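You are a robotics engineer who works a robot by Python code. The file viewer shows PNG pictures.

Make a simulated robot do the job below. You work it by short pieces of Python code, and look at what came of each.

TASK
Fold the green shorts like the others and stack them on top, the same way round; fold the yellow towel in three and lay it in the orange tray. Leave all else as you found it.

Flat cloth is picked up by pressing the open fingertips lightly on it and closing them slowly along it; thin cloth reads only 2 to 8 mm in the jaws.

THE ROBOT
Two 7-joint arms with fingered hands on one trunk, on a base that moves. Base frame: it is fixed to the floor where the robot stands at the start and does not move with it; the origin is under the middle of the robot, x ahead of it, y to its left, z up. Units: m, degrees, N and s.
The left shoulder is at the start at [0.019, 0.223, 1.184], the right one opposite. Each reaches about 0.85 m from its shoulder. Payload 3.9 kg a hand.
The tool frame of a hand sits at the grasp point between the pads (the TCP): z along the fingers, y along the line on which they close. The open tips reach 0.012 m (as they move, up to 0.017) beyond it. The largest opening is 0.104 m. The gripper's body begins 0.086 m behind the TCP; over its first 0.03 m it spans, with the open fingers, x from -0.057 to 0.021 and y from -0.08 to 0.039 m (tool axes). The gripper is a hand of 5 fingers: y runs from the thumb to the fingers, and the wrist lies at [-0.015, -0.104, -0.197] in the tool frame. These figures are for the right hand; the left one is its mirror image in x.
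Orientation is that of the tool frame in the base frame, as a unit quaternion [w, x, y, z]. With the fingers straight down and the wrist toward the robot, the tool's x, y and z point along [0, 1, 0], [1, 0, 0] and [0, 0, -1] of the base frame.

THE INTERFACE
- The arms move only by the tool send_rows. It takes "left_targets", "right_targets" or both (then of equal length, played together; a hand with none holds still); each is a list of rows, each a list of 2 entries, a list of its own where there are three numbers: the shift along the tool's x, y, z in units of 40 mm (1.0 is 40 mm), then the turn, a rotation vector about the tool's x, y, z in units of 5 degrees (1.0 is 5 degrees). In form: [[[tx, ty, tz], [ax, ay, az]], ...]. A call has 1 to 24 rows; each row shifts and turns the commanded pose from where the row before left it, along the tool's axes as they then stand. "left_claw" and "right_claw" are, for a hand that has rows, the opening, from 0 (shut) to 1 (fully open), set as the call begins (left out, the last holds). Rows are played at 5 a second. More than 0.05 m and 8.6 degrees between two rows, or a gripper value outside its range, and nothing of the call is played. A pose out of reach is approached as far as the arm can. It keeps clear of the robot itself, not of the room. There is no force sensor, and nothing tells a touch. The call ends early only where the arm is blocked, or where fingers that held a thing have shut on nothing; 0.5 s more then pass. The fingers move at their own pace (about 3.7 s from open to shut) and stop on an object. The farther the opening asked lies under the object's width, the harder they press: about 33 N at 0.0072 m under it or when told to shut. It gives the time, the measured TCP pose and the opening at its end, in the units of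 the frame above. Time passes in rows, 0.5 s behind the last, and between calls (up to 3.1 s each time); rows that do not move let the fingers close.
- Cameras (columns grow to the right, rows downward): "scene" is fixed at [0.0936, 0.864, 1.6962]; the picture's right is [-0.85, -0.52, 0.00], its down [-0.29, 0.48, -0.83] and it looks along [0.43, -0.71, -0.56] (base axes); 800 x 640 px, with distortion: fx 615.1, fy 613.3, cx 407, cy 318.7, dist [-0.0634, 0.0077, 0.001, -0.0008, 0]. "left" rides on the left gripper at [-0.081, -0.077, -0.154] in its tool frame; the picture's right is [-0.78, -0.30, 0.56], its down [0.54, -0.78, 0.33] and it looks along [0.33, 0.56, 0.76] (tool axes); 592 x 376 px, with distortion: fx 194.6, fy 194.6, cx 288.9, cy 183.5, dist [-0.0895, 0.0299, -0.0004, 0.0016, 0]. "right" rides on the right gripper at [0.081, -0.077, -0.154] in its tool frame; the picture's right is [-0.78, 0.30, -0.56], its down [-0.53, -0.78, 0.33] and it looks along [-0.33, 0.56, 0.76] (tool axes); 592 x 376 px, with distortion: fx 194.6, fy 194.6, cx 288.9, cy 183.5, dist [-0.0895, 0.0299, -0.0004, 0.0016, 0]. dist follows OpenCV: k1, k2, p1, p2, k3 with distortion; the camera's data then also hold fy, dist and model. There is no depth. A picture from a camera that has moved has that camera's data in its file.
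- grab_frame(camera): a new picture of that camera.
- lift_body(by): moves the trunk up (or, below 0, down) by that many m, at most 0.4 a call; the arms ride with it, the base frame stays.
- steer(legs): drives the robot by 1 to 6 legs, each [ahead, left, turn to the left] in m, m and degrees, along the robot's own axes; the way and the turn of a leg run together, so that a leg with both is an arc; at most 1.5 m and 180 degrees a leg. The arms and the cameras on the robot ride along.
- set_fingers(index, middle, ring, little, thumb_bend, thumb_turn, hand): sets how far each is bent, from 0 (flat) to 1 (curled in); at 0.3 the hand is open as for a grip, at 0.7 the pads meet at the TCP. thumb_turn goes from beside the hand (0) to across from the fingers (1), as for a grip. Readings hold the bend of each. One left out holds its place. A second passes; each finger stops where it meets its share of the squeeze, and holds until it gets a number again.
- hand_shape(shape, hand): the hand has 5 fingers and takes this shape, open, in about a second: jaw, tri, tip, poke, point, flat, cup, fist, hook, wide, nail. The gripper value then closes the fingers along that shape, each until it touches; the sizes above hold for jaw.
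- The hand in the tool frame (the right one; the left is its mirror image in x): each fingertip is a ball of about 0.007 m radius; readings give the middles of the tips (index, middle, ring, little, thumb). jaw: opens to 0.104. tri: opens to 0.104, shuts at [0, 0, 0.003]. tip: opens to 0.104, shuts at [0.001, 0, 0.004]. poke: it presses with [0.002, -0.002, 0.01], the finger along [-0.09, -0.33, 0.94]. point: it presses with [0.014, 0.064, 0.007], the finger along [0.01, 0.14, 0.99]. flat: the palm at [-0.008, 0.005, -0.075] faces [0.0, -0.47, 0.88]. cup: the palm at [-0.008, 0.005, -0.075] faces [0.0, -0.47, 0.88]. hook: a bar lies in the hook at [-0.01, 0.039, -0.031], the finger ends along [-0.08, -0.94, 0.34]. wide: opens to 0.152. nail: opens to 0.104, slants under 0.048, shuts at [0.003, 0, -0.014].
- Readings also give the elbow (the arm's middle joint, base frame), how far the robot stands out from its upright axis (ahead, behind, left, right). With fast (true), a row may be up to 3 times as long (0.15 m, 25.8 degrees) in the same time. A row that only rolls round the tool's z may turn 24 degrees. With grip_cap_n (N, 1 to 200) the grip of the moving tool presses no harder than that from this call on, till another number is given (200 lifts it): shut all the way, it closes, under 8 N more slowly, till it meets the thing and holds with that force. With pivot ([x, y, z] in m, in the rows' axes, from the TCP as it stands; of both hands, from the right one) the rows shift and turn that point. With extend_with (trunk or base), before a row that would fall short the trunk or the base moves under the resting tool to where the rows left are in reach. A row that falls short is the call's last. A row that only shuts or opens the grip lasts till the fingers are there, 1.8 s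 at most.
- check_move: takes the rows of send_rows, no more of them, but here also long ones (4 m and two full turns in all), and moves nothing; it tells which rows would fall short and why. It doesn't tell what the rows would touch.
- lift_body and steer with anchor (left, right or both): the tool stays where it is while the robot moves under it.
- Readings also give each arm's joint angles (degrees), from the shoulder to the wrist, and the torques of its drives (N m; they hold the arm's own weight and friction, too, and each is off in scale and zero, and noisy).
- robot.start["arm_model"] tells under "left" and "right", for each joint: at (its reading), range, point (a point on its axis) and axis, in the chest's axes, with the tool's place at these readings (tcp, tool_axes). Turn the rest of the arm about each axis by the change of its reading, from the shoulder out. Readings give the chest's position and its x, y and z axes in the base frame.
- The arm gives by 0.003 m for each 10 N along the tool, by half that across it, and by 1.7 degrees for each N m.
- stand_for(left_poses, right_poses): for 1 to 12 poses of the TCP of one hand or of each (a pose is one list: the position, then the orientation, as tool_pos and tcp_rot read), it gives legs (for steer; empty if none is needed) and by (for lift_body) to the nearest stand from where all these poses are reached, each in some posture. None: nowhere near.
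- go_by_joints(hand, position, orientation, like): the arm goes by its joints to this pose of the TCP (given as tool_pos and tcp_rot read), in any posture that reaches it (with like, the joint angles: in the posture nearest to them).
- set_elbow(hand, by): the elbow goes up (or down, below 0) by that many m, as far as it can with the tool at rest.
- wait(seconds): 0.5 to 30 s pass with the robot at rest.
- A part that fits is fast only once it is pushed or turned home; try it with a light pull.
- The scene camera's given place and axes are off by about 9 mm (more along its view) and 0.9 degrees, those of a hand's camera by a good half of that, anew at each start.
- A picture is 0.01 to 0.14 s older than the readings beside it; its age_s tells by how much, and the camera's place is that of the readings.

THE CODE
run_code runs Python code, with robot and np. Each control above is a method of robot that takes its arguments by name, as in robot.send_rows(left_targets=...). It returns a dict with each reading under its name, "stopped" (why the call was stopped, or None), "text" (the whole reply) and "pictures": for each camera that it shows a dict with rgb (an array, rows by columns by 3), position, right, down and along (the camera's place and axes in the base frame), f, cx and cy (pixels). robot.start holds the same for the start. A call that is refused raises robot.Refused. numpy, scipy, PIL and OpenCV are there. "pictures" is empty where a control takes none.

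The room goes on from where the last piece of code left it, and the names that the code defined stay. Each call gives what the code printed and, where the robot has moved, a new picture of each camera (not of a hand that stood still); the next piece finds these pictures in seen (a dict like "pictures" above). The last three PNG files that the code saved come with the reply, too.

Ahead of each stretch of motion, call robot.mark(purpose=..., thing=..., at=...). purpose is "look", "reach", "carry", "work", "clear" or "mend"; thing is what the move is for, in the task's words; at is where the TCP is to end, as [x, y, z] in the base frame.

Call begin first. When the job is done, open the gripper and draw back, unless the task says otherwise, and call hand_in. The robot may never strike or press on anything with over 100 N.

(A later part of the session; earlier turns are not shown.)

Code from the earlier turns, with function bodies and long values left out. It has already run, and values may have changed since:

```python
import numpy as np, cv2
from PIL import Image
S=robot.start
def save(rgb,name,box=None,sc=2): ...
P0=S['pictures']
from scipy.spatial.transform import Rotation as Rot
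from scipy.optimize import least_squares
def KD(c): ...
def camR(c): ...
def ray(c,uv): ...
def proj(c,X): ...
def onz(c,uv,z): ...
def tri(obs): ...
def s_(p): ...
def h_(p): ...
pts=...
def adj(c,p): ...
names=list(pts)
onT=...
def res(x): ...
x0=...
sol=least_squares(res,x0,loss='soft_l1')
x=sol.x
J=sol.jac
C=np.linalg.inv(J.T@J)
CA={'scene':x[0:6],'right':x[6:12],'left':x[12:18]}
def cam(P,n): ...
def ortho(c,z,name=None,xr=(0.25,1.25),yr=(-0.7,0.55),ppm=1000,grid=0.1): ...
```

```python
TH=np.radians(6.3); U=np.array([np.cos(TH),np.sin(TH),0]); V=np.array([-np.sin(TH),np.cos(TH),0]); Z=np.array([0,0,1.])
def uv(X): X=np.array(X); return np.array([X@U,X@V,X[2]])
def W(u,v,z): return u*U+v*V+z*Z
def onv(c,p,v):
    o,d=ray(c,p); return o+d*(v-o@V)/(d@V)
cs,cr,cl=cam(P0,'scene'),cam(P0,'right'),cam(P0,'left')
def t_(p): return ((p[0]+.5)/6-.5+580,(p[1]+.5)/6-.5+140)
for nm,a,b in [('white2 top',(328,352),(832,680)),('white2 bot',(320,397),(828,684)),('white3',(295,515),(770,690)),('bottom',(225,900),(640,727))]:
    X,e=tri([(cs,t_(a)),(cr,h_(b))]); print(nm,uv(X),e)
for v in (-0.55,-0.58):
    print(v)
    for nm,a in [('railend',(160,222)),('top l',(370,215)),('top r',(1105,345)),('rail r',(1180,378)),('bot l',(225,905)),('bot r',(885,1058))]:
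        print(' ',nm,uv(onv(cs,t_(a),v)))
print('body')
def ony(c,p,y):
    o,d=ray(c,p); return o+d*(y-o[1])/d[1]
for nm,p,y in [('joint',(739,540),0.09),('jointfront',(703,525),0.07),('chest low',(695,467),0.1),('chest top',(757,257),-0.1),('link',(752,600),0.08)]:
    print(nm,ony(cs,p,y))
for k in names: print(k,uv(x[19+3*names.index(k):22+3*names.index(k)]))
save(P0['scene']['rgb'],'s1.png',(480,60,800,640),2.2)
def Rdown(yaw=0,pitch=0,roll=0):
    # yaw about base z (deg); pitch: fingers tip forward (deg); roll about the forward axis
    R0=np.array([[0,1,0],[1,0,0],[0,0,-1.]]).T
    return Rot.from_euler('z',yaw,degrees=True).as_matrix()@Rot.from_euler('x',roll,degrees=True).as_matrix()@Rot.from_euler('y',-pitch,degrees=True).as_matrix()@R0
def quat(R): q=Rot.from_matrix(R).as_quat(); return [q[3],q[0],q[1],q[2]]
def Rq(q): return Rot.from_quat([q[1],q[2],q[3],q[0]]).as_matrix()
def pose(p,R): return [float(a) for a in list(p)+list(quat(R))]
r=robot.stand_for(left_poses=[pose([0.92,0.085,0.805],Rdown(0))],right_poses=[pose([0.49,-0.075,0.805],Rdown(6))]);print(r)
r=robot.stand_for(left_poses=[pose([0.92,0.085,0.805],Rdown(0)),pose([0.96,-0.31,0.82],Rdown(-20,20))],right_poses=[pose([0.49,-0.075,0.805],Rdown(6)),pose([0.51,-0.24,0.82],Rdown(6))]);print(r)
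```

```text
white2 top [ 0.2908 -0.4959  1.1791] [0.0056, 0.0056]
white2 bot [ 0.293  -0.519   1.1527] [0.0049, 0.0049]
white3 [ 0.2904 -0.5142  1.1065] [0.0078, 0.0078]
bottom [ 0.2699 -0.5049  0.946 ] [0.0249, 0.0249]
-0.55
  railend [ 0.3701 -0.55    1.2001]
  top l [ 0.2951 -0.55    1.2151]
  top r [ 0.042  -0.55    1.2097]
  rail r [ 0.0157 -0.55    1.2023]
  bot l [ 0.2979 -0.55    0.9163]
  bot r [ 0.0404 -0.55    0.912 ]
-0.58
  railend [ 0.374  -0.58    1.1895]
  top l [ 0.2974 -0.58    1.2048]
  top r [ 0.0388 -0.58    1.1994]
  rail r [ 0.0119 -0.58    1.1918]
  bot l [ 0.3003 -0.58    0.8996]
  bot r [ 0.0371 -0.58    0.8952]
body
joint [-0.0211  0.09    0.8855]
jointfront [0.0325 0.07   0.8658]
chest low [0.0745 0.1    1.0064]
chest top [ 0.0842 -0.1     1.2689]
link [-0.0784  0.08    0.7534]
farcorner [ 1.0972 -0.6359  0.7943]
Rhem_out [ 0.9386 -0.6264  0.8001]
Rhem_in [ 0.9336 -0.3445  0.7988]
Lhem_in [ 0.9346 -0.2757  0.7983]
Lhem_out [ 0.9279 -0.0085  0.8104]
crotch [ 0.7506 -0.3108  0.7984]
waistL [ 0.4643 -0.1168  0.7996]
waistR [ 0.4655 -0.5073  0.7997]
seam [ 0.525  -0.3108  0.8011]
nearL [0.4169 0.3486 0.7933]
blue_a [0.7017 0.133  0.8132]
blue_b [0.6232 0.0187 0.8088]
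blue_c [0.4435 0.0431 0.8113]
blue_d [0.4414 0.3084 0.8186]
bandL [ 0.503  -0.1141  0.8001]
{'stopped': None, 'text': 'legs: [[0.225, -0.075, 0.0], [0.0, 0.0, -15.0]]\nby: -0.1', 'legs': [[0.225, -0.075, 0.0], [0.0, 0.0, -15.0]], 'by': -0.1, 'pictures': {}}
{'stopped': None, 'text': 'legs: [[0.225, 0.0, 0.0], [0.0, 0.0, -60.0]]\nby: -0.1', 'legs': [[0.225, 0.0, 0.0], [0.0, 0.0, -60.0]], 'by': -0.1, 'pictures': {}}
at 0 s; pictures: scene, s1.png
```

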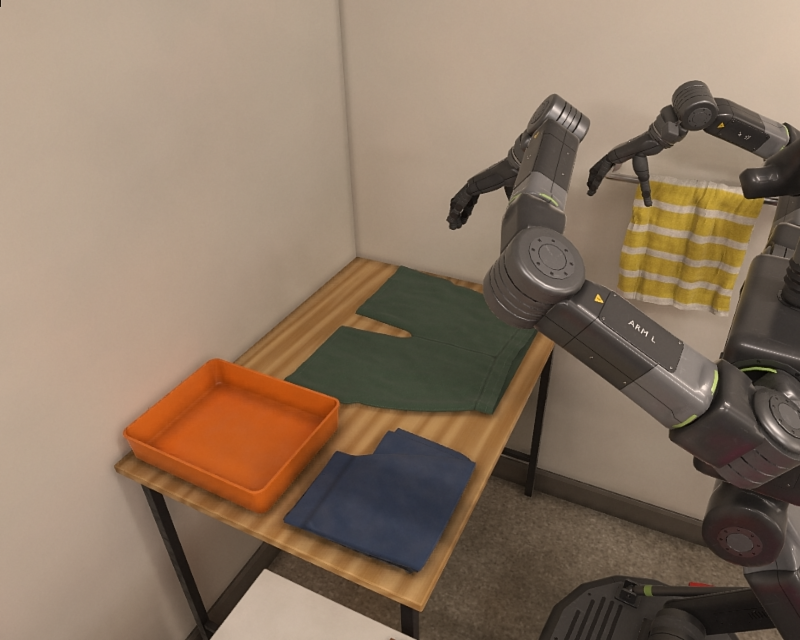

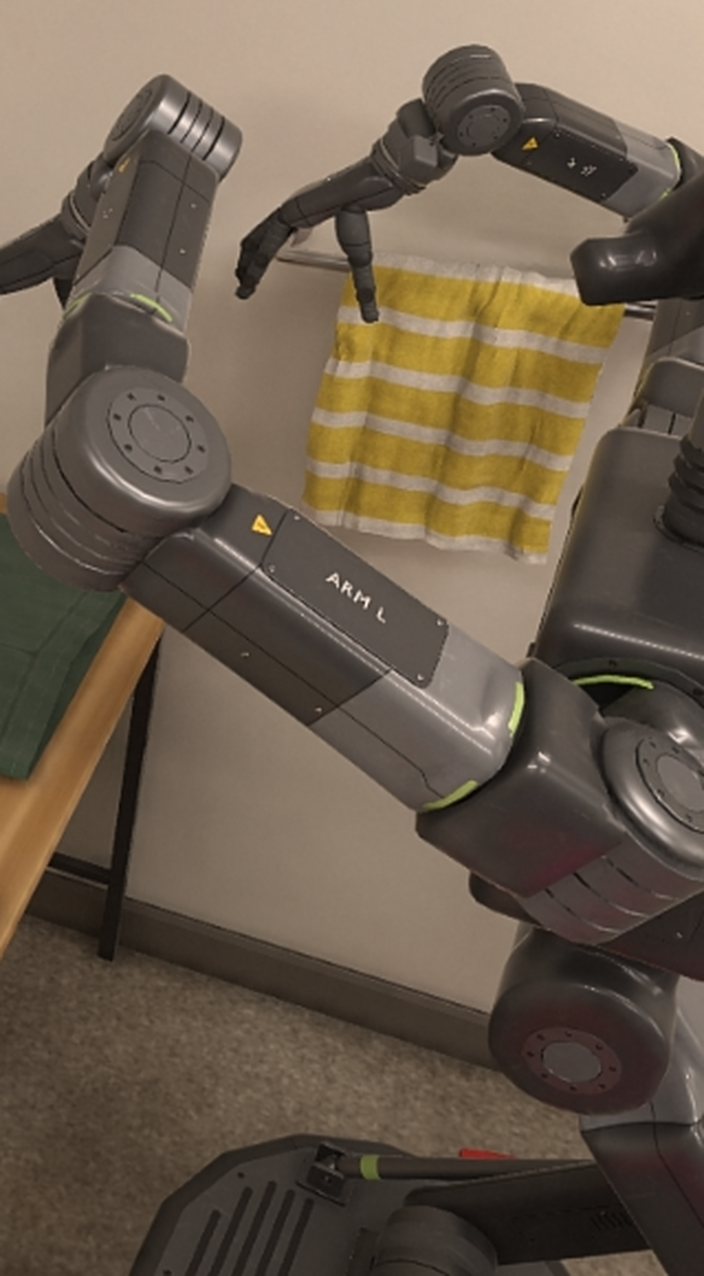

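```python
for n,c in (('f1',cs),('f2',cr),('f3',cl)):
    ortho(c,0.0,n+'.png',xr=(-0.6,1.2),yr=(-0.9,1.1),ppm=550)
r=robot.check_move(right_targets=[[[1,0,0],[0,0,0]]]*3);print(r)
r=robot.check_move(left_targets=[[[0,1,0],[0,0,0]]]*10);print(r)
```

```text
{'stopped': None, 'text': 'every row is in reach\nright fingertips at the last pose, as now bent (base frame): [[0.411, -0.232, 1.213], [0.412, -0.249, 1.212], [0.412, -0.266, 1.216], [0.41, -0.281, 1.235], [0.294, -0.238, 1.214]]', 'every row is in reach': '', 'right fingertips at the last pose, as now bent (base frame)': [[0.411, -0.232, 1.213], [0.412, -0.249, 1.212], [0.412, -0.266, 1.216], [0.41, -0.281, 1.235], [0.294, -0.238, 1.214]], 'pictures': {}}
{'stopped': None, 'text': 'left hand would fall short: row 5, 6, 7, 8, 9, 10 (row 5: the arm is stretched; short by 0.037 m and 0.0 degrees; no clear posture reaches the last pose from here; it does with the base 0.3 m ahead and 0.0 to the left; with extend_with the robot looks for a place from which the rows are in reach)\nleft fingertips at the last pose, as now bent (base frame): [[0.946, -0.026, 1.246], [0.947, -0.009, 1.245], [0.948, 0.008, 1.249], [0.945, 0.023, 1.268], [0.829, -0.02, 1.247]]', 'left hand would fall short': 'row 5, 6, 7, 8, 9, 10 (row 5: the arm is stretched; short by 0.037 m and 0.0 degrees; no clear posture reaches the last pose from here; it does with the base 0.3 m ahead and 0.0 to the left; with extend_with the robot looks for a place from which the rows are in reach)', 'left fingertips at the last pose, as now bent (base frame)': [[0.946, -0.026, 1.246], [0.947, -0.009, 1.245], [0.948, 0.008, 1.249], [0.945, 0.023, 1.268], [0.829, -0.02, 1.247]], 'pictures': {}}
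at 0 s; pictures: scene, f1.png, f2.png, f3.png
```

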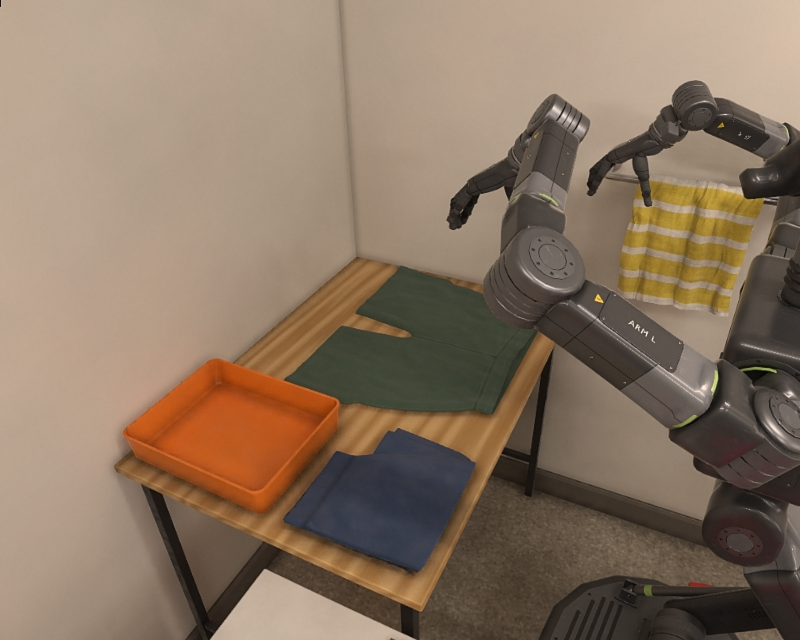

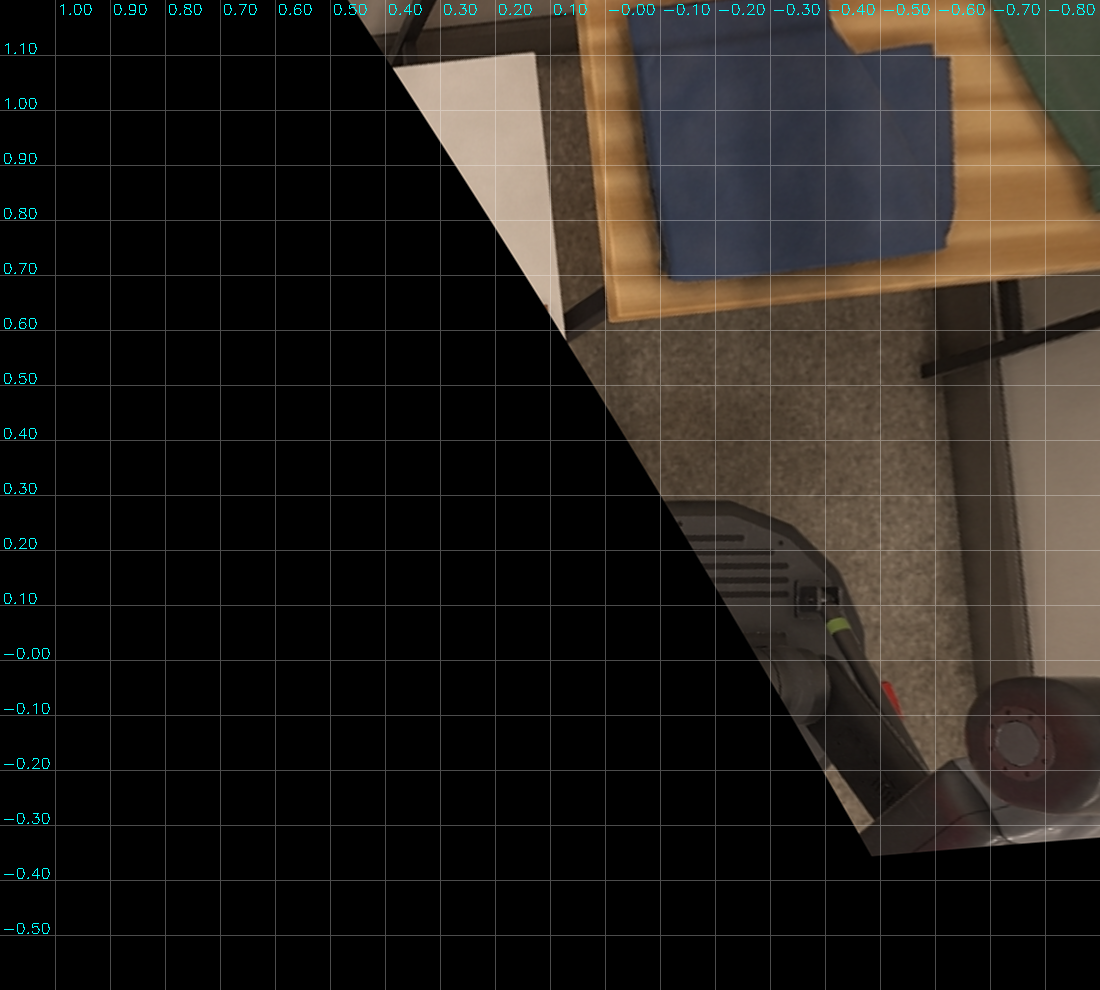

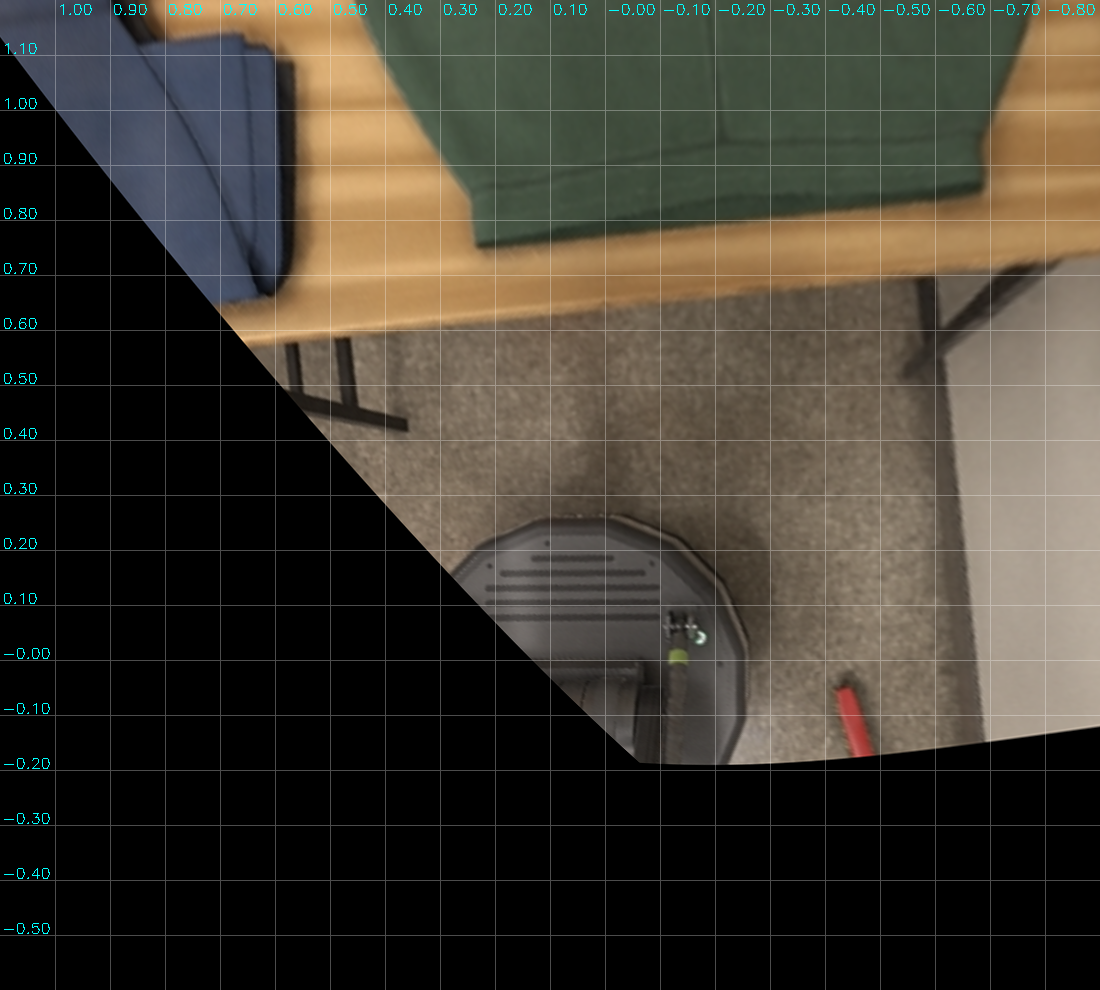

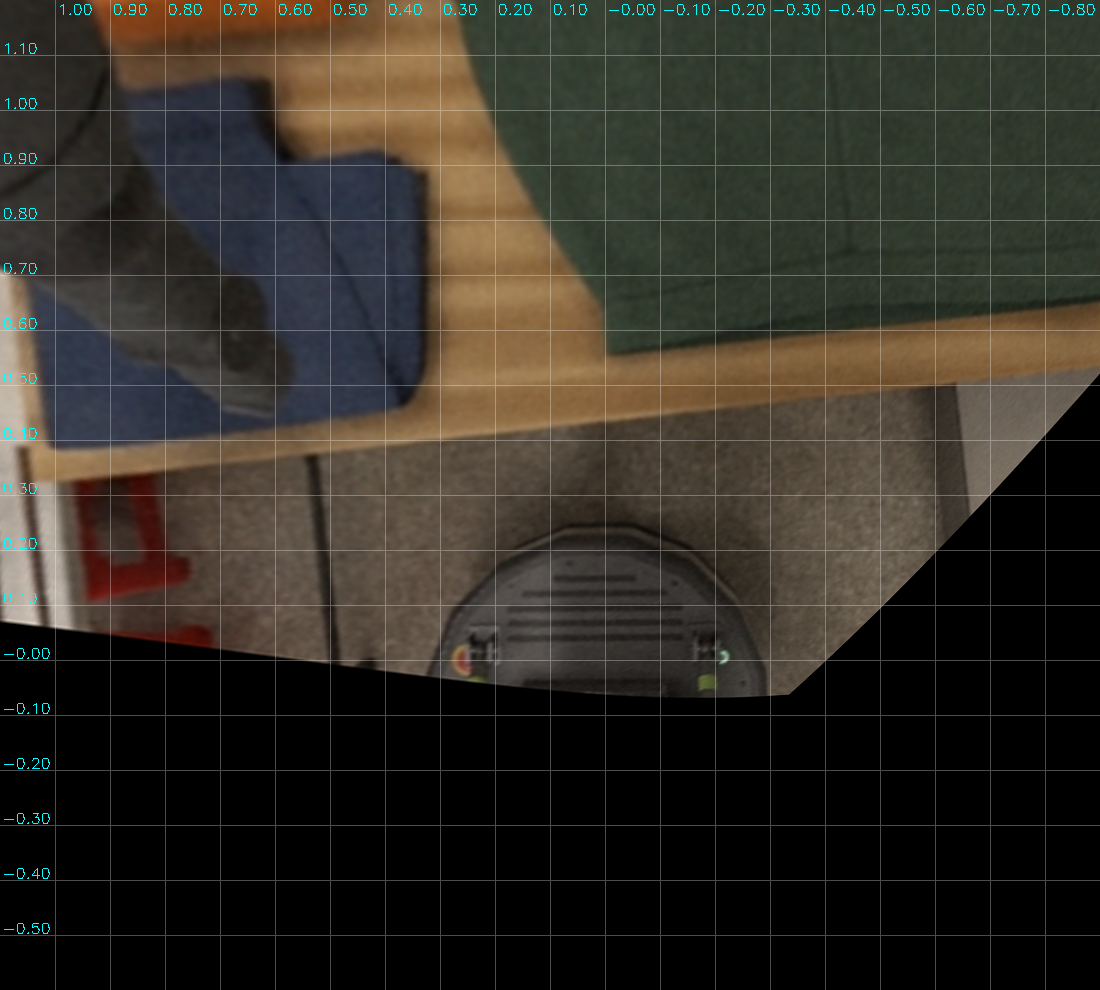

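```python
AM=S['arm_model']
def fk(h,q):
    m=AM[h]; R=np.eye(3); t=np.zeros(3); P=[];A=[]
    for i in range(7):
        p=np.array(m['point'][i]); a=np.array(m['axis'][i]); a=a/np.linalg.norm(a)
        P.append(R@p+t); A.append(R@a)
        Ri=Rot.from_rotvec(a*np.radians(q[i]-m['at'][i])).as_matrix()
        t=R@(p-Ri@p)+t; R=R@Ri
    T=np.array(m['tool_axes']).T; u_,s_v,vt=np.linalg.svd(T); T=u_@vt
    return R@np.array(m['tcp'])+t, R@T, np.array(P), np.array(A)
def chest_of(r): 
    M=np.array(r['chest axes']).T; u_,s_v,vt=np.linalg.svd(M); return np.array(r['chest position']),u_@vt
C0=chest_of(S)
def chest_at(u,v,phi,dz=0):
    Rz=Rot.from_euler('z',np.degrees(TH)+phi,degrees=True).as_matrix()
    return W(u,v,0)+Rz@np.array([-0.019,-0.002,1.1852+dz]), Rz@C0[1]
def ik(h,p,R,ch,q0,wel=None,n=200):
    pc=ch[1].T@(p-ch[0]); Rc=ch[1].T@R; rg=np.array(AM[h]['range']); lo=rg[:,0]+3; hi=rg[:,1]-3
    q0=np.clip(np.array(q0,float),lo+.01,hi-.01)
    def f(q):
        t,T,P,A=fk(h,q)
        return np.r_[(t-pc)*1000,Rot.from_matrix(T@Rc.T).as_rotvec()*200,(q-q0)*0.01]
    s=least_squares(f,q0,bounds=(lo,hi),max_nfev=n); r=f(s.x)
    P=fk(h,s.x)[2]@ch[1].T+ch[0]
    return s.x,np.linalg.norm(r[:3]),np.degrees(np.linalg.norm(r[3:6])/200),P
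def RT(yaw,pitch=0,roll=0): return Rdown(yaw+np.degrees(TH),pitch,roll)
rng=np.random.default_rng(0)
def allik(h,p,R,ch,N=25):
    rg=np.array(AM[h]['range']); out=[]
    for i in range(N):
        q,e,ea,P=ik(h,p,R,ch,rng.uniform(rg[:,0],rg[:,1]),n=60)
        if e<1.5 and ea<1: out.append((q,P))
    return sorted(out,key=lambda o:o[1][3][2])
ch=chest_at(0.24,-0.05,-28)
np.set_printoptions(precision=3,suppress=True,linewidth=160)
for h,p,R in [('left',W(0.905,-0.02,0.812),RT(-90)),('right',W(0.49,-0.135,0.812),RT(95))]:
    print(h)
    for q,P in allik(h,p,R,ch,40): print(np.round(q),'elbow',uv(P[3]),'wrist',uv(P[5]))
for h in ('left','right'):
    t,T,P,A=fk(h,[0,0,0,0,0,0,0]);print(P,t)
    for e in (2,10,20,30,60,120,144):
        P=fk(h,[0,0,0,e,0,0,0])[2];print(e,np.linalg.norm(P[5]-P[1]).round(3),end='; ')
```

```text
left
[ 47.  21.   6.  51.  46. -91. -77.] elbow [0.622 0.134 0.983] wrist [0.92  0.084 1.009]
[  50.   12.   27.   51. -155.   97.   95.] elbow [0.618 0.087 0.984] wrist [0.92  0.085 1.009]
[ 47.  24.  -1.  51.  54. -88. -74.] elbow [0.625 0.15  0.987] wrist [0.92  0.084 1.009]
[  47.   25.   -3.   51. -125.   88.  106.] elbow [0.626 0.153 0.988] wrist [0.92  0.085 1.009]
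[  47.   25.   -4.   51. -124.   87.  106.] elbow [0.626 0.156 0.989] wrist [0.92  0.085 1.009]
[  47.   26.   -5.   51. -123.   87.  107.] elbow [0.627 0.158 0.99 ] wrist [0.92  0.085 1.009]
[ 47.  29. -12.  51.  64. -84. -72.] elbow [0.63  0.171 0.997] wrist [0.92  0.084 1.009]
[ 49.  34. -24.  51.  74. -79. -70.] elbow [0.636 0.19  1.01 ] wrist [0.92  0.084 1.009]
[ 52.  38. -35.  51.  84. -74. -69.] elbow [0.642 0.205 1.026] wrist [0.92  0.084 1.009]
[ 55.  40. -45.  51.  92. -70. -69.] elbow [0.648 0.214 1.04 ] wrist [0.92  0.084 1.009]
[ 64.  45. -68.  51. -71.  62. 110.] elbow [0.66  0.225 1.075] wrist [0.92  0.085 1.009]
[ 66.  45. -74.  51. 113. -60. -71.] elbow [0.662 0.226 1.083] wrist [0.92  0.084 1.009]
[ 75.  -3.  95.  51. 134.  91.  64.] elbow [ 0.642 -0.006  1.089] wrist [0.92  0.084 1.009]
[  84.   -0.  115.   51.  -66.  -83. -122.] elbow [ 0.656 -0.     1.131] wrist [0.92  0.084 1.009]
[  90.    3.  130.   51.  -81.  -76. -124.] elbow [0.666 0.015 1.16 ] wrist [0.92  0.084 1.009]
[  94.   38. -144.   51.   -1.   47.   84.] elbow [0.688 0.181 1.179] wrist [0.92  0.085 1.009]
[  94.   38. -144.   51.   -1.   47.   84.] elbow [0.688 0.181 1.179] wrist [0.92  0.084 1.009]
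[  94.    8.  144.   51.  -94.  -69. -124.] elbow [0.675 0.036 1.181] wrist [0.92  0.084 1.009]
[ 94.   8. 144.  51.  86.  69.  56.] elbow [0.675 0.036 1.181] wrist [0.92  0.084 1.009]
[ 94.   8. 144.  51.  86.  69.  56.] elbow [0.675 0.036 1.181] wrist [0.92  0.084 1.009]
[ 94.   8. 144.  51.  86.  69.  56.] elbow [0.675 0.036 1.181] wrist [0.92  0.084 1.009]
right
[  15.   -2.  -34.  108.   47. -112.  -67.] elbow [ 0.248 -0.278  0.871] wrist [ 0.514 -0.238  1.009]
[ 32.  14. -55. 108.  66. -91. -53.] elbow [ 0.273 -0.394  0.911] wrist [ 0.514 -0.238  1.009]
[  32.   15.  -55.  108. -113.   90.  127.] elbow [ 0.274 -0.396  0.913] wrist [ 0.514 -0.238  1.009]
[  43.   20.  -68.  108. -105.   78.  131.] elbow [ 0.296 -0.441  0.954] wrist [ 0.514 -0.238  1.009]
[ 53.  23. -80. 108. -99.  68. 134.] elbow [ 0.317 -0.468  0.994] wrist [ 0.514 -0.238  1.009]
[ 64.  24. -92. 108. -93.  58. 135.] elbow [ 0.34  -0.484  1.039] wrist [ 0.514 -0.238  1.009]
[ 66.  24. -94. 108. -92.  56. 135.] elbow [ 0.344 -0.486  1.048] wrist [ 0.514 -0.238  1.009]
[  77.   22. -107.  108.  -84.   44.  134.] elbow [ 0.37  -0.488  1.101] wrist [ 0.514 -0.238  1.009]
[  87.   18. -118.  108.  105.  -34.  -49.] elbow [ 0.392 -0.479  1.147] wrist [ 0.514 -0.238  1.009]
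[  90.   16. -122.  108.  -71.   30.  129.] elbow [ 0.399 -0.473  1.163] wrist [ 0.514 -0.238  1.009]
[  95.   13. -128.  108.  -61.   24.  123.] elbow [ 0.413 -0.458  1.191] wrist [ 0.514 -0.238  1.009]
[ 100.    9. -134.  108.  -48.   19.  114.] elbow [ 0.423 -0.441  1.215] wrist [ 0.514 -0.238  1.009]
[[ 0.04   0.156  0.   ]
 [ 0.04   0.225  0.   ]
 [ 0.04   0.225 -0.098]
 [ 0.06   0.225 -0.327]
 [ 0.04   0.224 -0.424]
 [ 0.04   0.224 -0.63 ]
 [ 0.04   0.224 -0.685]] [ 0.005  0.209 -0.85 ]
2 0.63; 10 0.631; 20 0.627; 30 0.619; 60 0.566; 120 0.35; 144 0.234; [[ 0.039 -0.151  0.001]
 [ 0.039 -0.221  0.001]
 [ 0.039 -0.221 -0.097]
 [ 0.06  -0.221 -0.327]
 [ 0.04  -0.222 -0.423]
 [ 0.04  -0.222 -0.629]
 [ 0.04  -0.222 -0.684]] [ 0.005 -0.207 -0.85 ]
2 0.631; 10 0.631; 20 0.627; 30 0.619; 60 0.566; 120 0.35; 144 0.234;
at 0 s; pictures: none, as the robot has not moved
```

```python
from scipy.spatial.transform import Slerp
CMD={}; LAST=[S]; LOG=[]
def sync(r,hs=('left','right')):
    for h in hs: CMD[h]=(np.array(r[h+'_tool_pos'],float),Rq(r[h+'_tcp_rot']))
sync(S)
def interp(way,n,start,ease=True):
    # way: list of (p,R); returns n poses along a polyline, paced by length+angle
    ps=[start[0]]+[np.array(w[0],float) for w in way]; Rs=[start[1]]+[w[1] for w in way]
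    d=[max(np.linalg.norm(ps[i+1]-ps[i])/0.05,np.degrees(Rot.from_matrix(Rs[i].T@Rs[i+1]).magnitude())/8.6,1e-4) for i in range(len(way))]
    s=np.r_[0,np.cumsum(d)]; t=np.arange(1,n+1)/n
    if ease: t=0.6*t+0.4*(0.5-0.5*np.cos(np.pi*t))
    t=np.clip(t*s[-1],0,s[-1]); sl=Slerp(s,Rot.from_matrix(Rs))
    return [(np.array([np.interp(a,s,[p[k] for p in ps]) for k in range(3)]),sl(a).as_matrix()) for a in t]
def torows(start,poses):
    p,R=start; rows=[]
    for q,Q in poses:
        rows.append([list(map(float,R.T@(q-p)/0.04)),list(map(float,np.degrees(Rot.from_matrix(R.T@Q).as_rotvec())/5))]); p,R=q,Q
    return rows
def show(r):
    if r.get('stopped'): print('STOPPED',r['stopped'])
    print('t',r['time_s'],'base',r['robot x, y, heading'],'chest',r['chest position'])
    for h in ('left','right'):
        p=np.array(r[h+'_tool_pos']); e=(p-CMD[h][0])*1000; ea=np.degrees(Rot.from_matrix(Rq(r[h+'_tcp_rot'])@CMD[h][1].T).as_rotvec())
        print(h,'uvz',np.round(uv(p),4).tolist(),'err mm',np.round(e,1).tolist(),np.round(ea,1).tolist(),'open',r[h+'_opening'],'elbow',uv(r[h+'_elbow']),'\n   q',r[h+'_joint angles'],'tq',r[h+'_joint torques'])
def check(L=None,R=None):
    kw={}
    if L: kw['left_targets']=torows(CMD['left'],L)
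    if R: kw['right_targets']=torows(CMD['right'],R)
    t=robot.check_move(**kw)['text']; t='\n'.join(l for l in t.split('\n') if 'fingertips' not in l); print(t); return t.startswith('every row')
def play(L=None,R=None,lc=None,rc=None,quiet=False,**kw):
    if L: kw['left_targets']=torows(CMD['left'],L)
    if R: kw['right_targets']=torows(CMD['right'],R)
    if lc is not None: kw['left_claw']=lc
    if rc is not None: kw['right_claw']=rc
    r=robot.send_rows(**kw)
    if L: CMD['left']=L[-1]
    if R: CMD['right']=R[-1]
    LAST[0]=r; LOG.append(r)
    if not quiet or r.get('stopped'): show(r)
    return r
def rel2start(u0,v0,phi,p,R):
    # pose that, held rigidly while the robot goes from the start to (u0,v0,phi), ends at (p,R)
    Rz=Rot.from_euler('z',-(np.degrees(TH)+phi-0.2),degrees=True).as_matrix()
    return Rz@(p-W(u0,v0,0)),Rz@R
ST=(0.24,-0.05,-28)
Lh=rel2start(*ST,W(0.89,-0.035,0.99),RT(-88)); Rh=rel2start(*ST,W(0.50,-0.135,0.97),RT(92))
print(Lh[0],Rh[0])
Lp=interp([Lh],22,CMD['left']); Rp=interp([(np.array([0.36,-0.17,1.19]),Rdown(45)),Rh],22,CMD['right'])
check(Lp,Rp)
def simik(h,poses,ch,q):
    for i,(p,R) in enumerate(poses):
        q,e,ea,P=ik(h,p,R,ch,q)
        if i%3==0 or i==len(poses)-1: print(h,i,np.round(q),round(e,1),round(ea,1),'elbow',uv(P[3]),'wrist',uv(P[5]))
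    return q
simik('right',Rp,C0,S['right_joint angles']);simik('left',Lp,C0,S['left_joint angles']);
```

```text
[0.566 0.32  0.99 ] [0.269 0.048 0.97 ]
right hand would fall short: row 13, 14, 15, 16, 17, 18, 19, 20, 21, 22 (row 13: joint 1, 7 at its end (1 is at the shoulder); short by 0.026 m and 7.0 degrees; another posture of the arm reaches the last pose; with extend_with the robot looks for a place from which the rows are in reach)
right 0 [   7.  108.   31.  119.  -76.   80. -145.] 0.0 0.0 elbow [-0.033 -0.532  1.294] wrist [ 0.209 -0.391  1.41 ]
right 3 [   0.  112.   35.  122.  -69.   71. -152.] 0.0 0.0 elbow [-0.019 -0.523  1.319] wrist [ 0.222 -0.359  1.403]
right 6 [ -10.  120.   42.  122.  -61.   60. -163.] 0.0 0.0 elbow [ 0.014 -0.506  1.351] wrist [ 0.247 -0.316  1.393]
right 9 [ -42.  120.   74.  124.  -65.   62. -169.] 0.0 0.0 elbow [ 0.094 -0.51   1.311] wrist [ 0.272 -0.27   1.363]
right 12 [ -63.  127.   89.  131.  -75.   59. -169.] 8.8 4.8 elbow [ 0.161 -0.492  1.275] wrist [ 0.27  -0.211  1.305]
right 15 [ -63.  139.   78.  135.  -85.   45. -169.] 19.0 10.2 elbow [ 0.21  -0.447  1.292] wrist [ 0.259 -0.151  1.246]
right 18 [ -63.  144.   65.  139. -101.   28. -169.] 23.4 16.5 elbow [ 0.227 -0.428  1.294] wrist [ 0.242 -0.145  1.188]
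right 21 [ -63.  144.   55.  141. -118.   15. -169.] 47.6 23.5 elbow [ 0.227 -0.43   1.291] wrist [ 0.234 -0.161  1.151]
left 0 [119.  13. -80.  84.  80. -96.  68.] 0.0 0.0 elbow [0.333 0.245 1.337] wrist [ 0.385 -0.036  1.438]
left 3 [115.  22. -80.  91.  79. -91.  61.] 0.0 0.0 elbow [0.338 0.292 1.311] wrist [0.402 0.012 1.409]
left 6 [109.  32. -79.  96.  79. -84.  49.] 0.0 0.0 elbow [0.333 0.345 1.275] wrist [0.425 0.073 1.372]
left 9 [103.  42. -79.  98.  82. -76.  32.] 0.0 0.0 elbow [0.316 0.394 1.238] wrist [0.454 0.141 1.331]
left 12 [ 96.  49. -78.  95.  88. -69.  10.] 0.0 0.0 elbow [0.295 0.429 1.206] wrist [0.487 0.209 1.288]
left 15 [ 90.  53. -76.  88.  96. -66. -13.] 0.0 0.0 elbow [0.281 0.447 1.183] wrist [0.519 0.271 1.247]
left 18 [ 85.  54. -74.  78. 103. -68. -33.] 0.0 0.0 elbow [0.277 0.45  1.166] wrist [0.547 0.321 1.213]
left 21 [ 82.  53. -73.  69. 108. -71. -49.] 0.0 0.0 elbow [0.28  0.445 1.155] wrist [0.569 0.358 1.187]
at 0 s; pictures: scene
```

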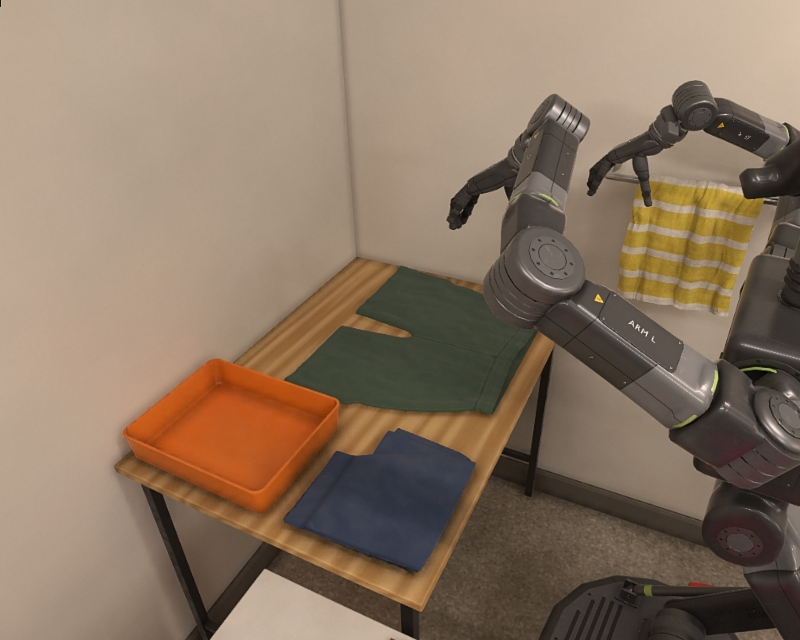

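```python
ST=(0.245,0.04,-30); ch=chest_at(*ST)
def jpath(h,qa,qb,ch,n=10):
    for t in np.linspace(0,1,n+1):
        q=np.array(qa)*(1-t)+np.array(qb)*t; p,T,P,A=fk(h,q); P=P@ch[1].T+ch[0]; p=ch[1]@p+ch[0]
        print(round(t,1),'tcp',uv(p),'wrist',uv(P[5]),'elbow',uv(P[3]),'z axis',uv(ch[1]@T[:,2]).round(1))
tgt=(W(0.49,-0.135,0.96),RT(92))
q1,e,ea,P=ik('right',*tgt,ch,[45,25,-70,115,-100,68,110]);print(q1,e,ea,uv(P[3]))
q2,e,ea,P=ik('right',*tgt,ch,[45,25,-70,115,80,-68,-60]);print(q2,e,ea,uv(P[3]))
qa=S['right_joint angles']
jpath('right',qa,q1,ch);print();jpath('right',qa,q2,ch)
qa,e,ea,P=ik('right',np.array([0.36,-0.24,1.17]),Rdown(10),C0,qa);print(qa,uv(P[3]))
jpath('right',qa,q1,ch);print();jpath('right',qa,q2,ch)
```

```text
[ 62.91   31.651 -61.255 116.484 -81.381  84.46  137.029] 0.0008258307273752732 0.0002721140299219055 [ 0.295 -0.428  1.054]
[ 62.53   31.463 -60.786 116.476  98.398 -84.866 -42.902] 0.0007180073056520036 0.00020717087519638643 [ 0.295 -0.427  1.052]
0.0 tcp [ 0.373 -0.446  1.216] wrist [ 0.275 -0.406  1.414] elbow [-0.    -0.434  1.291] z axis [ 0. -0. -1.]
0.1 tcp [ 0.384 -0.447  1.186] wrist [ 0.269 -0.44   1.377] elbow [-0.005 -0.445  1.248] z axis [ 0.2  0.3 -0.9]
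0.2 tcp [ 0.404 -0.445  1.157] wrist [ 0.272 -0.464  1.337] elbow [-0.    -0.454  1.204] z axis [ 0.5  0.5 -0.7]
0.3 tcp [ 0.43  -0.44   1.127] wrist [ 0.287 -0.477  1.295] elbow [ 0.015 -0.461  1.163] z axis [ 0.7  0.6 -0.5]
0.4 tcp [ 0.459 -0.427  1.095] wrist [ 0.313 -0.477  1.256] elbow [ 0.039 -0.466  1.126] z axis [ 0.8  0.5 -0.3]
0.5 tcp [ 0.487 -0.401  1.06 ] wrist [ 0.346 -0.465  1.223] elbow [ 0.072 -0.469  1.095] z axis [ 0.9  0.3 -0.3]
0.6 tcp [ 0.509 -0.362  1.027] wrist [ 0.385 -0.44   1.196] elbow [ 0.111 -0.468  1.071] z axis [ 0.9  0.2 -0.4]
0.7 tcp [ 0.522 -0.31   0.999] wrist [ 0.424 -0.403  1.178] elbow [ 0.154 -0.464  1.054] z axis [ 0.8  0.1 -0.6]
0.8 tcp [ 0.523 -0.251  0.979] wrist [ 0.46  -0.355  1.166] elbow [ 0.201 -0.457  1.046] z axis [ 0.6  0.1 -0.8]
0.9 tcp [ 0.512 -0.191  0.966] wrist [ 0.489 -0.3    1.16 ] elbow [ 0.249 -0.444  1.046] z axis [ 0.3  0.1 -0.9]
1.0 tcp [ 0.49  -0.135  0.96 ] wrist [ 0.509 -0.239  1.157] elbow [ 0.295 -0.428  1.054] z axis [ 0.  0. -1.]

0.0 tcp [ 0.373 -0.446  1.216] wrist [ 0.275 -0.406  1.414] elbow [-0.    -0.434  1.291] z axis [ 0. -0. -1.]
0.1 tcp [ 0.418 -0.378  1.223] wrist [ 0.269 -0.44   1.377] elbow [-0.005 -0.445  1.247] z axis [ 0.3  0.5 -0.8]
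0.2 tcp [ 0.449 -0.339  1.281] wrist [ 0.272 -0.464  1.337] elbow [-0.    -0.454  1.204] z axis [ 0.4  0.9 -0.3]
0.3 tcp [ 0.468 -0.355  1.347] wrist [ 0.287 -0.477  1.295] elbow [ 0.015 -0.461  1.163] z axis [0.4 0.8 0.3]
0.4 tcp [ 0.491 -0.415  1.376] wrist [ 0.313 -0.477  1.256] elbow [ 0.039 -0.466  1.126] z axis [0.4 0.4 0.8]
0.5 tcp [ 0.534 -0.477  1.343] wrist [ 0.346 -0.465  1.222] elbow [ 0.072 -0.469  1.094] z axis [ 0.5 -0.1  0.9]
0.6 tcp [ 0.594 -0.492  1.256] wrist [ 0.385 -0.44   1.196] elbow [ 0.111 -0.468  1.07 ] z axis [ 0.7 -0.5  0.5]
0.7 tcp [ 0.643 -0.437  1.146] wrist [ 0.424 -0.403  1.177] elbow [ 0.155 -0.464  1.053] z axis [ 0.8 -0.6  0. ]
0.8 tcp [ 0.647 -0.327  1.047] wrist [ 0.46  -0.356  1.166] elbow [ 0.201 -0.456  1.045] z axis [ 0.8 -0.4 -0.5]
0.9 tcp [ 0.59  -0.21   0.982] wrist [ 0.489 -0.3    1.16 ] elbow [ 0.249 -0.444  1.044] z axis [ 0.5 -0.1 -0.9]
1.0 tcp [ 0.49  -0.135  0.96 ] wrist [ 0.509 -0.239  1.157] elbow [ 0.295 -0.427  1.052] z axis [ 0.  0. -1.]
[  -5.99   120.328   36.75   129.423  -76.628   62.823 -131.987] [ 0.004 -0.503  1.356]
0.0 tcp [ 0.438 -0.348  1.17 ] wrist [ 0.335 -0.327  1.367] elbow [ 0.047 -0.423  1.356] z axis [ 0.  0. -1.]
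0.1 tcp [ 0.432 -0.373  1.163] wrist [ 0.312 -0.372  1.352] elbow [ 0.018 -0.434  1.313] z axis [ 0.2  0.3 -0.9]
0.2 tcp [ 0.435 -0.394  1.15 ] wrist [ 0.296 -0.409  1.325] elbow [ 0.002 -0.445  1.263] z axis [ 0.5  0.5 -0.7]
0.3 tcp [ 0.444 -0.409  1.129] wrist [ 0.292 -0.436  1.291] elbow [ 0.    -0.453  1.212] z axis [ 0.7  0.5 -0.5]
0.4 tcp [ 0.458 -0.412  1.097] wrist [ 0.302 -0.449  1.253] elbow [ 0.013 -0.46   1.163] z axis [ 0.9  0.4 -0.3]
0.5 tcp [ 0.477 -0.398  1.061] wrist [ 0.326 -0.449  1.218] elbow [ 0.04  -0.465  1.119] z axis [ 0.9  0.2 -0.3]
0.6 tcp [ 0.497 -0.364  1.024] wrist [ 0.362 -0.434  1.189] elbow [ 0.079 -0.467  1.083] z axis [ 0.9  0.1 -0.4]
0.7 tcp [ 0.511 -0.313  0.995] wrist [ 0.403 -0.404  1.168] elbow [ 0.128 -0.465  1.057] z axis [ 0.8  0.1 -0.6]
0.8 tcp [ 0.515 -0.252  0.975] wrist [ 0.445 -0.36   1.158] elbow [ 0.182 -0.458  1.044] z axis [ 0.6  0.1 -0.8]
0.9 tcp [ 0.508 -0.19   0.964] wrist [ 0.482 -0.304  1.155] elbow [ 0.239 -0.446  1.043] z axis [ 0.3  0.1 -0.9]
1.0 tcp [ 0.49  -0.135  0.96 ] wrist [ 0.509 -0.239  1.157] elbow [ 0.295 -0.428  1.054] z axis [ 0.  0. -1.]

0.0 tcp [ 0.438 -0.348  1.17 ] wrist [ 0.335 -0.327  1.367] elbow [ 0.047 -0.423  1.356] z axis [ 0.  0. -1.]
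0.1 tcp [ 0.456 -0.3    1.197] wrist [ 0.312 -0.372  1.352] elbow [ 0.018 -0.434  1.312] z axis [ 0.2  0.6 -0.8]
0.2 tcp [ 0.476 -0.291  1.264] wrist [ 0.296 -0.409  1.325] elbow [ 0.002 -0.445  1.263] z axis [ 0.4  0.9 -0.3]
0.3 tcp [ 0.488 -0.336  1.331] wrist [ 0.292 -0.436  1.291] elbow [ 0.    -0.453  1.212] z axis [0.5 0.8 0.4]
0.4 tcp [ 0.5   -0.417  1.352] wrist [ 0.302 -0.449  1.253] elbow [ 0.013 -0.46   1.162] z axis [0.6 0.3 0.8]
0.5 tcp [ 0.527 -0.489  1.307] wrist [ 0.326 -0.449  1.218] elbow [ 0.04  -0.465  1.118] z axis [ 0.6 -0.2  0.8]
0.6 tcp [ 0.572 -0.507  1.213] wrist [ 0.361 -0.434  1.188] elbow [ 0.08  -0.467  1.082] z axis [ 0.7 -0.6  0.4]
0.7 tcp [ 0.613 -0.45   1.106] wrist [ 0.403 -0.404  1.168] elbow [ 0.128 -0.465  1.056] z axis [ 0.8 -0.6 -0.1]
0.8 tcp [ 0.621 -0.338  1.021] wrist [ 0.445 -0.36   1.158] elbow [ 0.182 -0.458  1.043] z axis [ 0.7 -0.4 -0.6]
0.9 tcp [ 0.576 -0.217  0.972] wrist [ 0.482 -0.304  1.155] elbow [ 0.239 -0.445  1.041] z axis [ 0.4 -0.1 -0.9]
1.0 tcp [ 0.49  -0.135  0.96 ] wrist [ 0.509 -0.239  1.157] elbow [ 0.295 -0.427  1.052] z axis [ 0.  0. -1.]
at 0 s; pictures: none, as the robot has not moved
```

```python
def orthov(c,v,name=None,ur=(0.5,-0.1),zr=(1.35,0.8),ppm=1100):
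    us=np.arange(ur[0],ur[1],-1/ppm); zs=np.arange(zr[0],zr[1],-1/ppm)
    Uu,Zz=np.meshgrid(us,zs); X=Uu.ravel()[:,None]*U+v*V+Zz.ravel()[:,None]*Z
    p=proj(c,X); q=(X-c['position'])@camR(c).T
    p[(q[:,2]<0.02)|(np.hypot(q[:,0],q[:,1])/np.maximum(q[:,2],1e-6)>2.3)]=-10
    im=np.ascontiguousarray(cv2.remap(np.asarray(c['rgb']).astype(np.uint8),p[:,0].reshape(Uu.shape).astype(np.float32),p[:,1].reshape(Uu.shape).astype(np.float32),cv2.INTER_CUBIC))
    for g in np.arange(0.8,1.36,0.05):
        r=int((zr[0]-g)*ppm); cv2.line(im,(0,r),(im.shape[1],r),(0,255,255),1); cv2.putText(im,'%.2f'%g,(2,r-2),0,0.45,(0,255,255),1)
    for g in np.arange(-0.1,0.5,0.1):
        r=int((ur[0]-g)*ppm); cv2.line(im,(r,0),(r,im.shape[0]),(0,255,255),1); cv2.putText(im,'%.1f'%g,(r+2,12),0,0.45,(0,255,255),1)
    if name: Image.fromarray(im).save(name)
    return im
for v,n in ((-0.52,'a.png'),(-0.55,'b.png')):
    Image.fromarray(np.hstack([orthov(cs,v),orthov(cr,v)])).save(n)
```

```text
at 0 s; pictures: a.png, b.png
```

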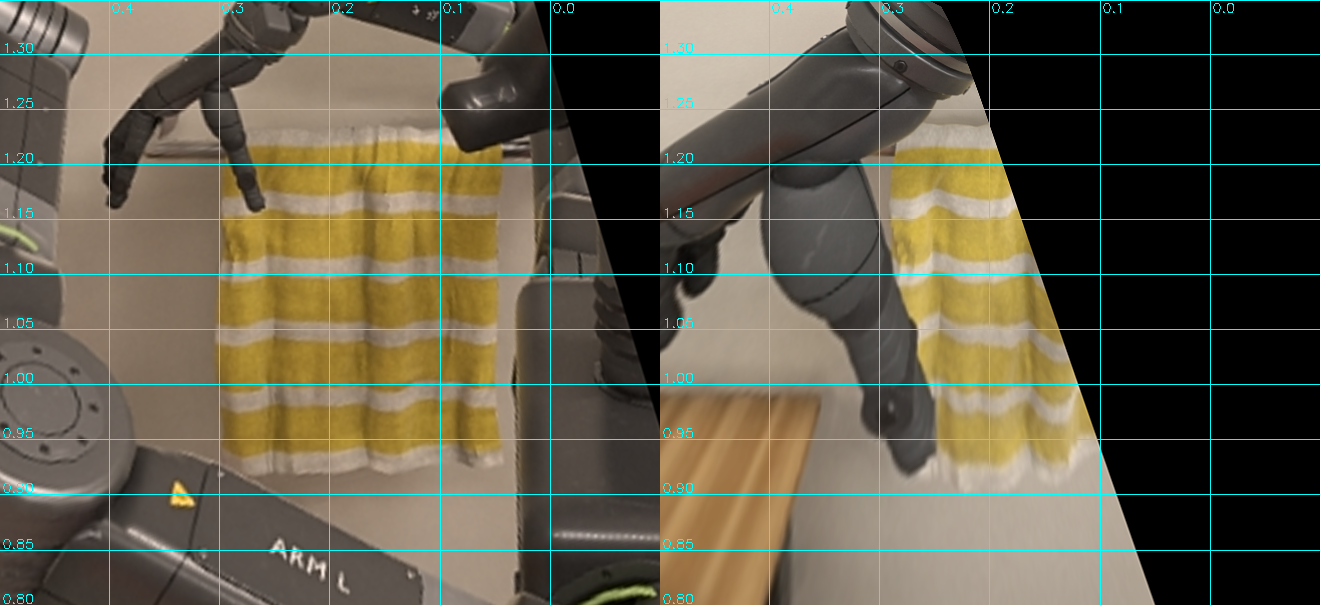

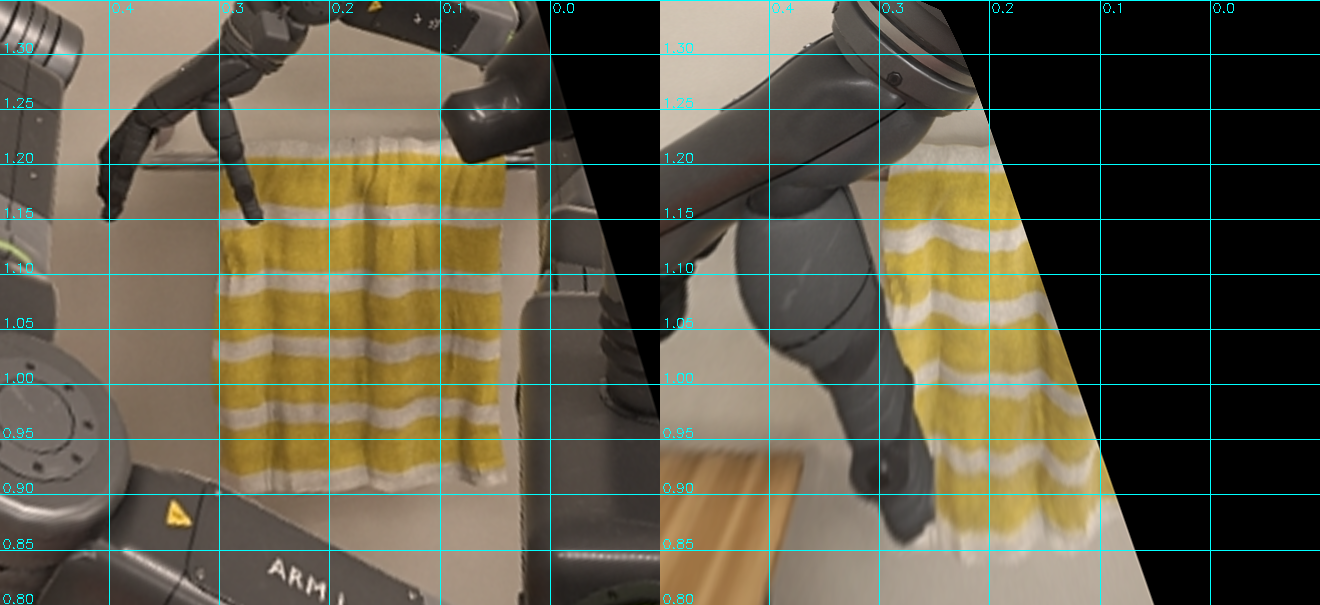

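```python
ST=(0.21,0.06,-33); ch=chest_at(*ST)
Lh=rel2start(*ST,W(0.885,-0.03,0.97),RT(-84))
Lp=interp([Lh],16,CMD['left']); Rp=interp([(np.array([0.36,-0.23,1.17]),Rdown(12))],16,CMD['right'])
qa=simik('right',Rp,C0,S['right_joint angles'])
tgt=(W(0.49,-0.135,0.92),RT(95))
q1,e,ea,P=ik('right',*tgt,ch,[30,15,-45,110,-110,95,130]);print(q1,e,ea,uv(P[3]))
jpath('right',qa,q1,ch)
if check(Lp,Rp):
    robot.mark(purpose='reach',thing='green shorts',at=list(W(0.905,-0.02,0.81)))
    r=play(Lp,Rp,lc=0.42,rc=0.42)
    print(r['left_fingertips'],r['right_fingertips'])
```

```text
right 0 [   8.  107.   30.  119.  -78.   82. -143.] 0.0 0.0 elbow [-0.034 -0.533  1.291] wrist [ 0.207 -0.394  1.41 ]
right 3 [   6.  109.   31.  122.  -77.   78. -142.] 0.0 0.0 elbow [-0.031 -0.529  1.302] wrist [ 0.211 -0.377  1.403]
right 6 [   3.  112.   32.  124.  -76.   73. -139.] 0.0 0.0 elbow [-0.024 -0.523  1.317] wrist [ 0.216 -0.354  1.393]
right 9 [  -1.  116.   34.  127.  -75.   68. -137.] 0.0 0.0 elbow [-0.014 -0.515  1.336] wrist [ 0.221 -0.33   1.383]
right 12 [  -4.  119.   36.  128.  -75.   64. -135.] 0.0 0.0 elbow [-0.003 -0.506  1.352] wrist [ 0.226 -0.309  1.374]
right 15 [  -6.  122.   37.  129.  -75.   61. -133.] 0.0 0.0 elbow [ 0.007 -0.498  1.364] wrist [ 0.23  -0.293  1.367]
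[ 45.417  13.448 -41.038 102.604 -98.518 107.68  122.815] 0.0005082129850629396 0.00023142271469402576 [ 0.267 -0.318  0.962]
0.0 tcp [ 0.388 -0.329  1.17 ] wrist [ 0.285 -0.306  1.367] elbow [-0.007 -0.389  1.364] z axis [ 0.  0. -1.]
0.1 tcp [ 0.379 -0.369  1.166] wrist [ 0.258 -0.361  1.354] elbow [-0.038 -0.405  1.311] z axis [ 0.2  0.3 -0.9]
0.2 tcp [ 0.375 -0.405  1.149] wrist [ 0.238 -0.407  1.326] elbow [-0.055 -0.416  1.251] z axis [ 0.5  0.5 -0.7]
0.3 tcp [ 0.378 -0.432  1.117] wrist [ 0.23  -0.443  1.285] elbow [-0.057 -0.423  1.188] z axis [ 0.7  0.5 -0.5]
0.4 tcp [ 0.388 -0.445  1.072] wrist [ 0.238 -0.465  1.237] elbow [-0.042 -0.426  1.127] z axis [ 0.9  0.3 -0.4]
0.5 tcp [ 0.406 -0.437  1.02 ] wrist [ 0.264 -0.471  1.189] elbow [-0.011 -0.423  1.072] z axis [ 0.9  0.2 -0.4]
0.6 tcp [ 0.431 -0.404  0.97 ] wrist [ 0.305 -0.459  1.147] elbow [ 0.032 -0.415  1.024] z axis [ 0.9  0.1 -0.5]
0.7 tcp [ 0.456 -0.35   0.932] wrist [ 0.358 -0.43   1.117] elbow [ 0.085 -0.401  0.989] z axis [ 0.8  0.  -0.7]
0.8 tcp [ 0.477 -0.282  0.911] wrist [ 0.416 -0.382  1.102] elbow [ 0.145 -0.38   0.966] z axis [ 0.5  0.  -0.8]
0.9 tcp [ 0.489 -0.208  0.908] wrist [ 0.471 -0.317  1.102] elbow [ 0.207 -0.352  0.957] z axis [ 0.3  0.1 -1. ]
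1.0 tcp [ 0.49  -0.135  0.92 ] wrist [ 0.514 -0.238  1.117] elbow [ 0.267 -0.318  0.962] z axis [ 0. -0. -1.]
every row is in reach
t 4.5 base [-0.0014, -0.0004, 0.2] chest [-0.0201, 0.0001, 1.1865]
left uvz [0.6422, 0.2265, 0.9697] err mm [-0.6, 1.3, -0.3] [-0.1, 0.1, 0.2] open 0.0445 elbow [0.308 0.41  1.147] 
   q [81.3, 45.0, -72.9, 60.7, 102.2, -65.4, -40.7] tq [17.35, 2.04, 6.98, 1.19, 0.8, 0.46, -0.26]
right uvz [0.3326, -0.2669, 1.1712] err mm [-0.1, 1.2, 1.2] [0.0, -0.2, 0.1] open 0.0442 elbow [ 0.006 -0.497  1.368] 
   q [-5.9, 122.4, 36.4, 129.6, -75.1, 60.2, -133.0] tq [7.42, 8.94, 4.68, -4.61, -0.37, -0.72, 0.05]
[[-0.006, 0.029, 0.0032], [0.011, 0.0293, 0.0035], [0.0264, 0.0296, 0.0005], [0.0422, 0.032, -0.012], [-0.0003, -0.0301, 0.0032]] [[0.0065, 0.0297, 0.0034], [-0.0111, 0.0292, 0.0041], [-0.0269, 0.0297, 0.0], [-0.0424, 0.0322, -0.0116], [-0.0004, -0.0297, 0.0038]]
at 5 s; pictures: scene, right, left
```

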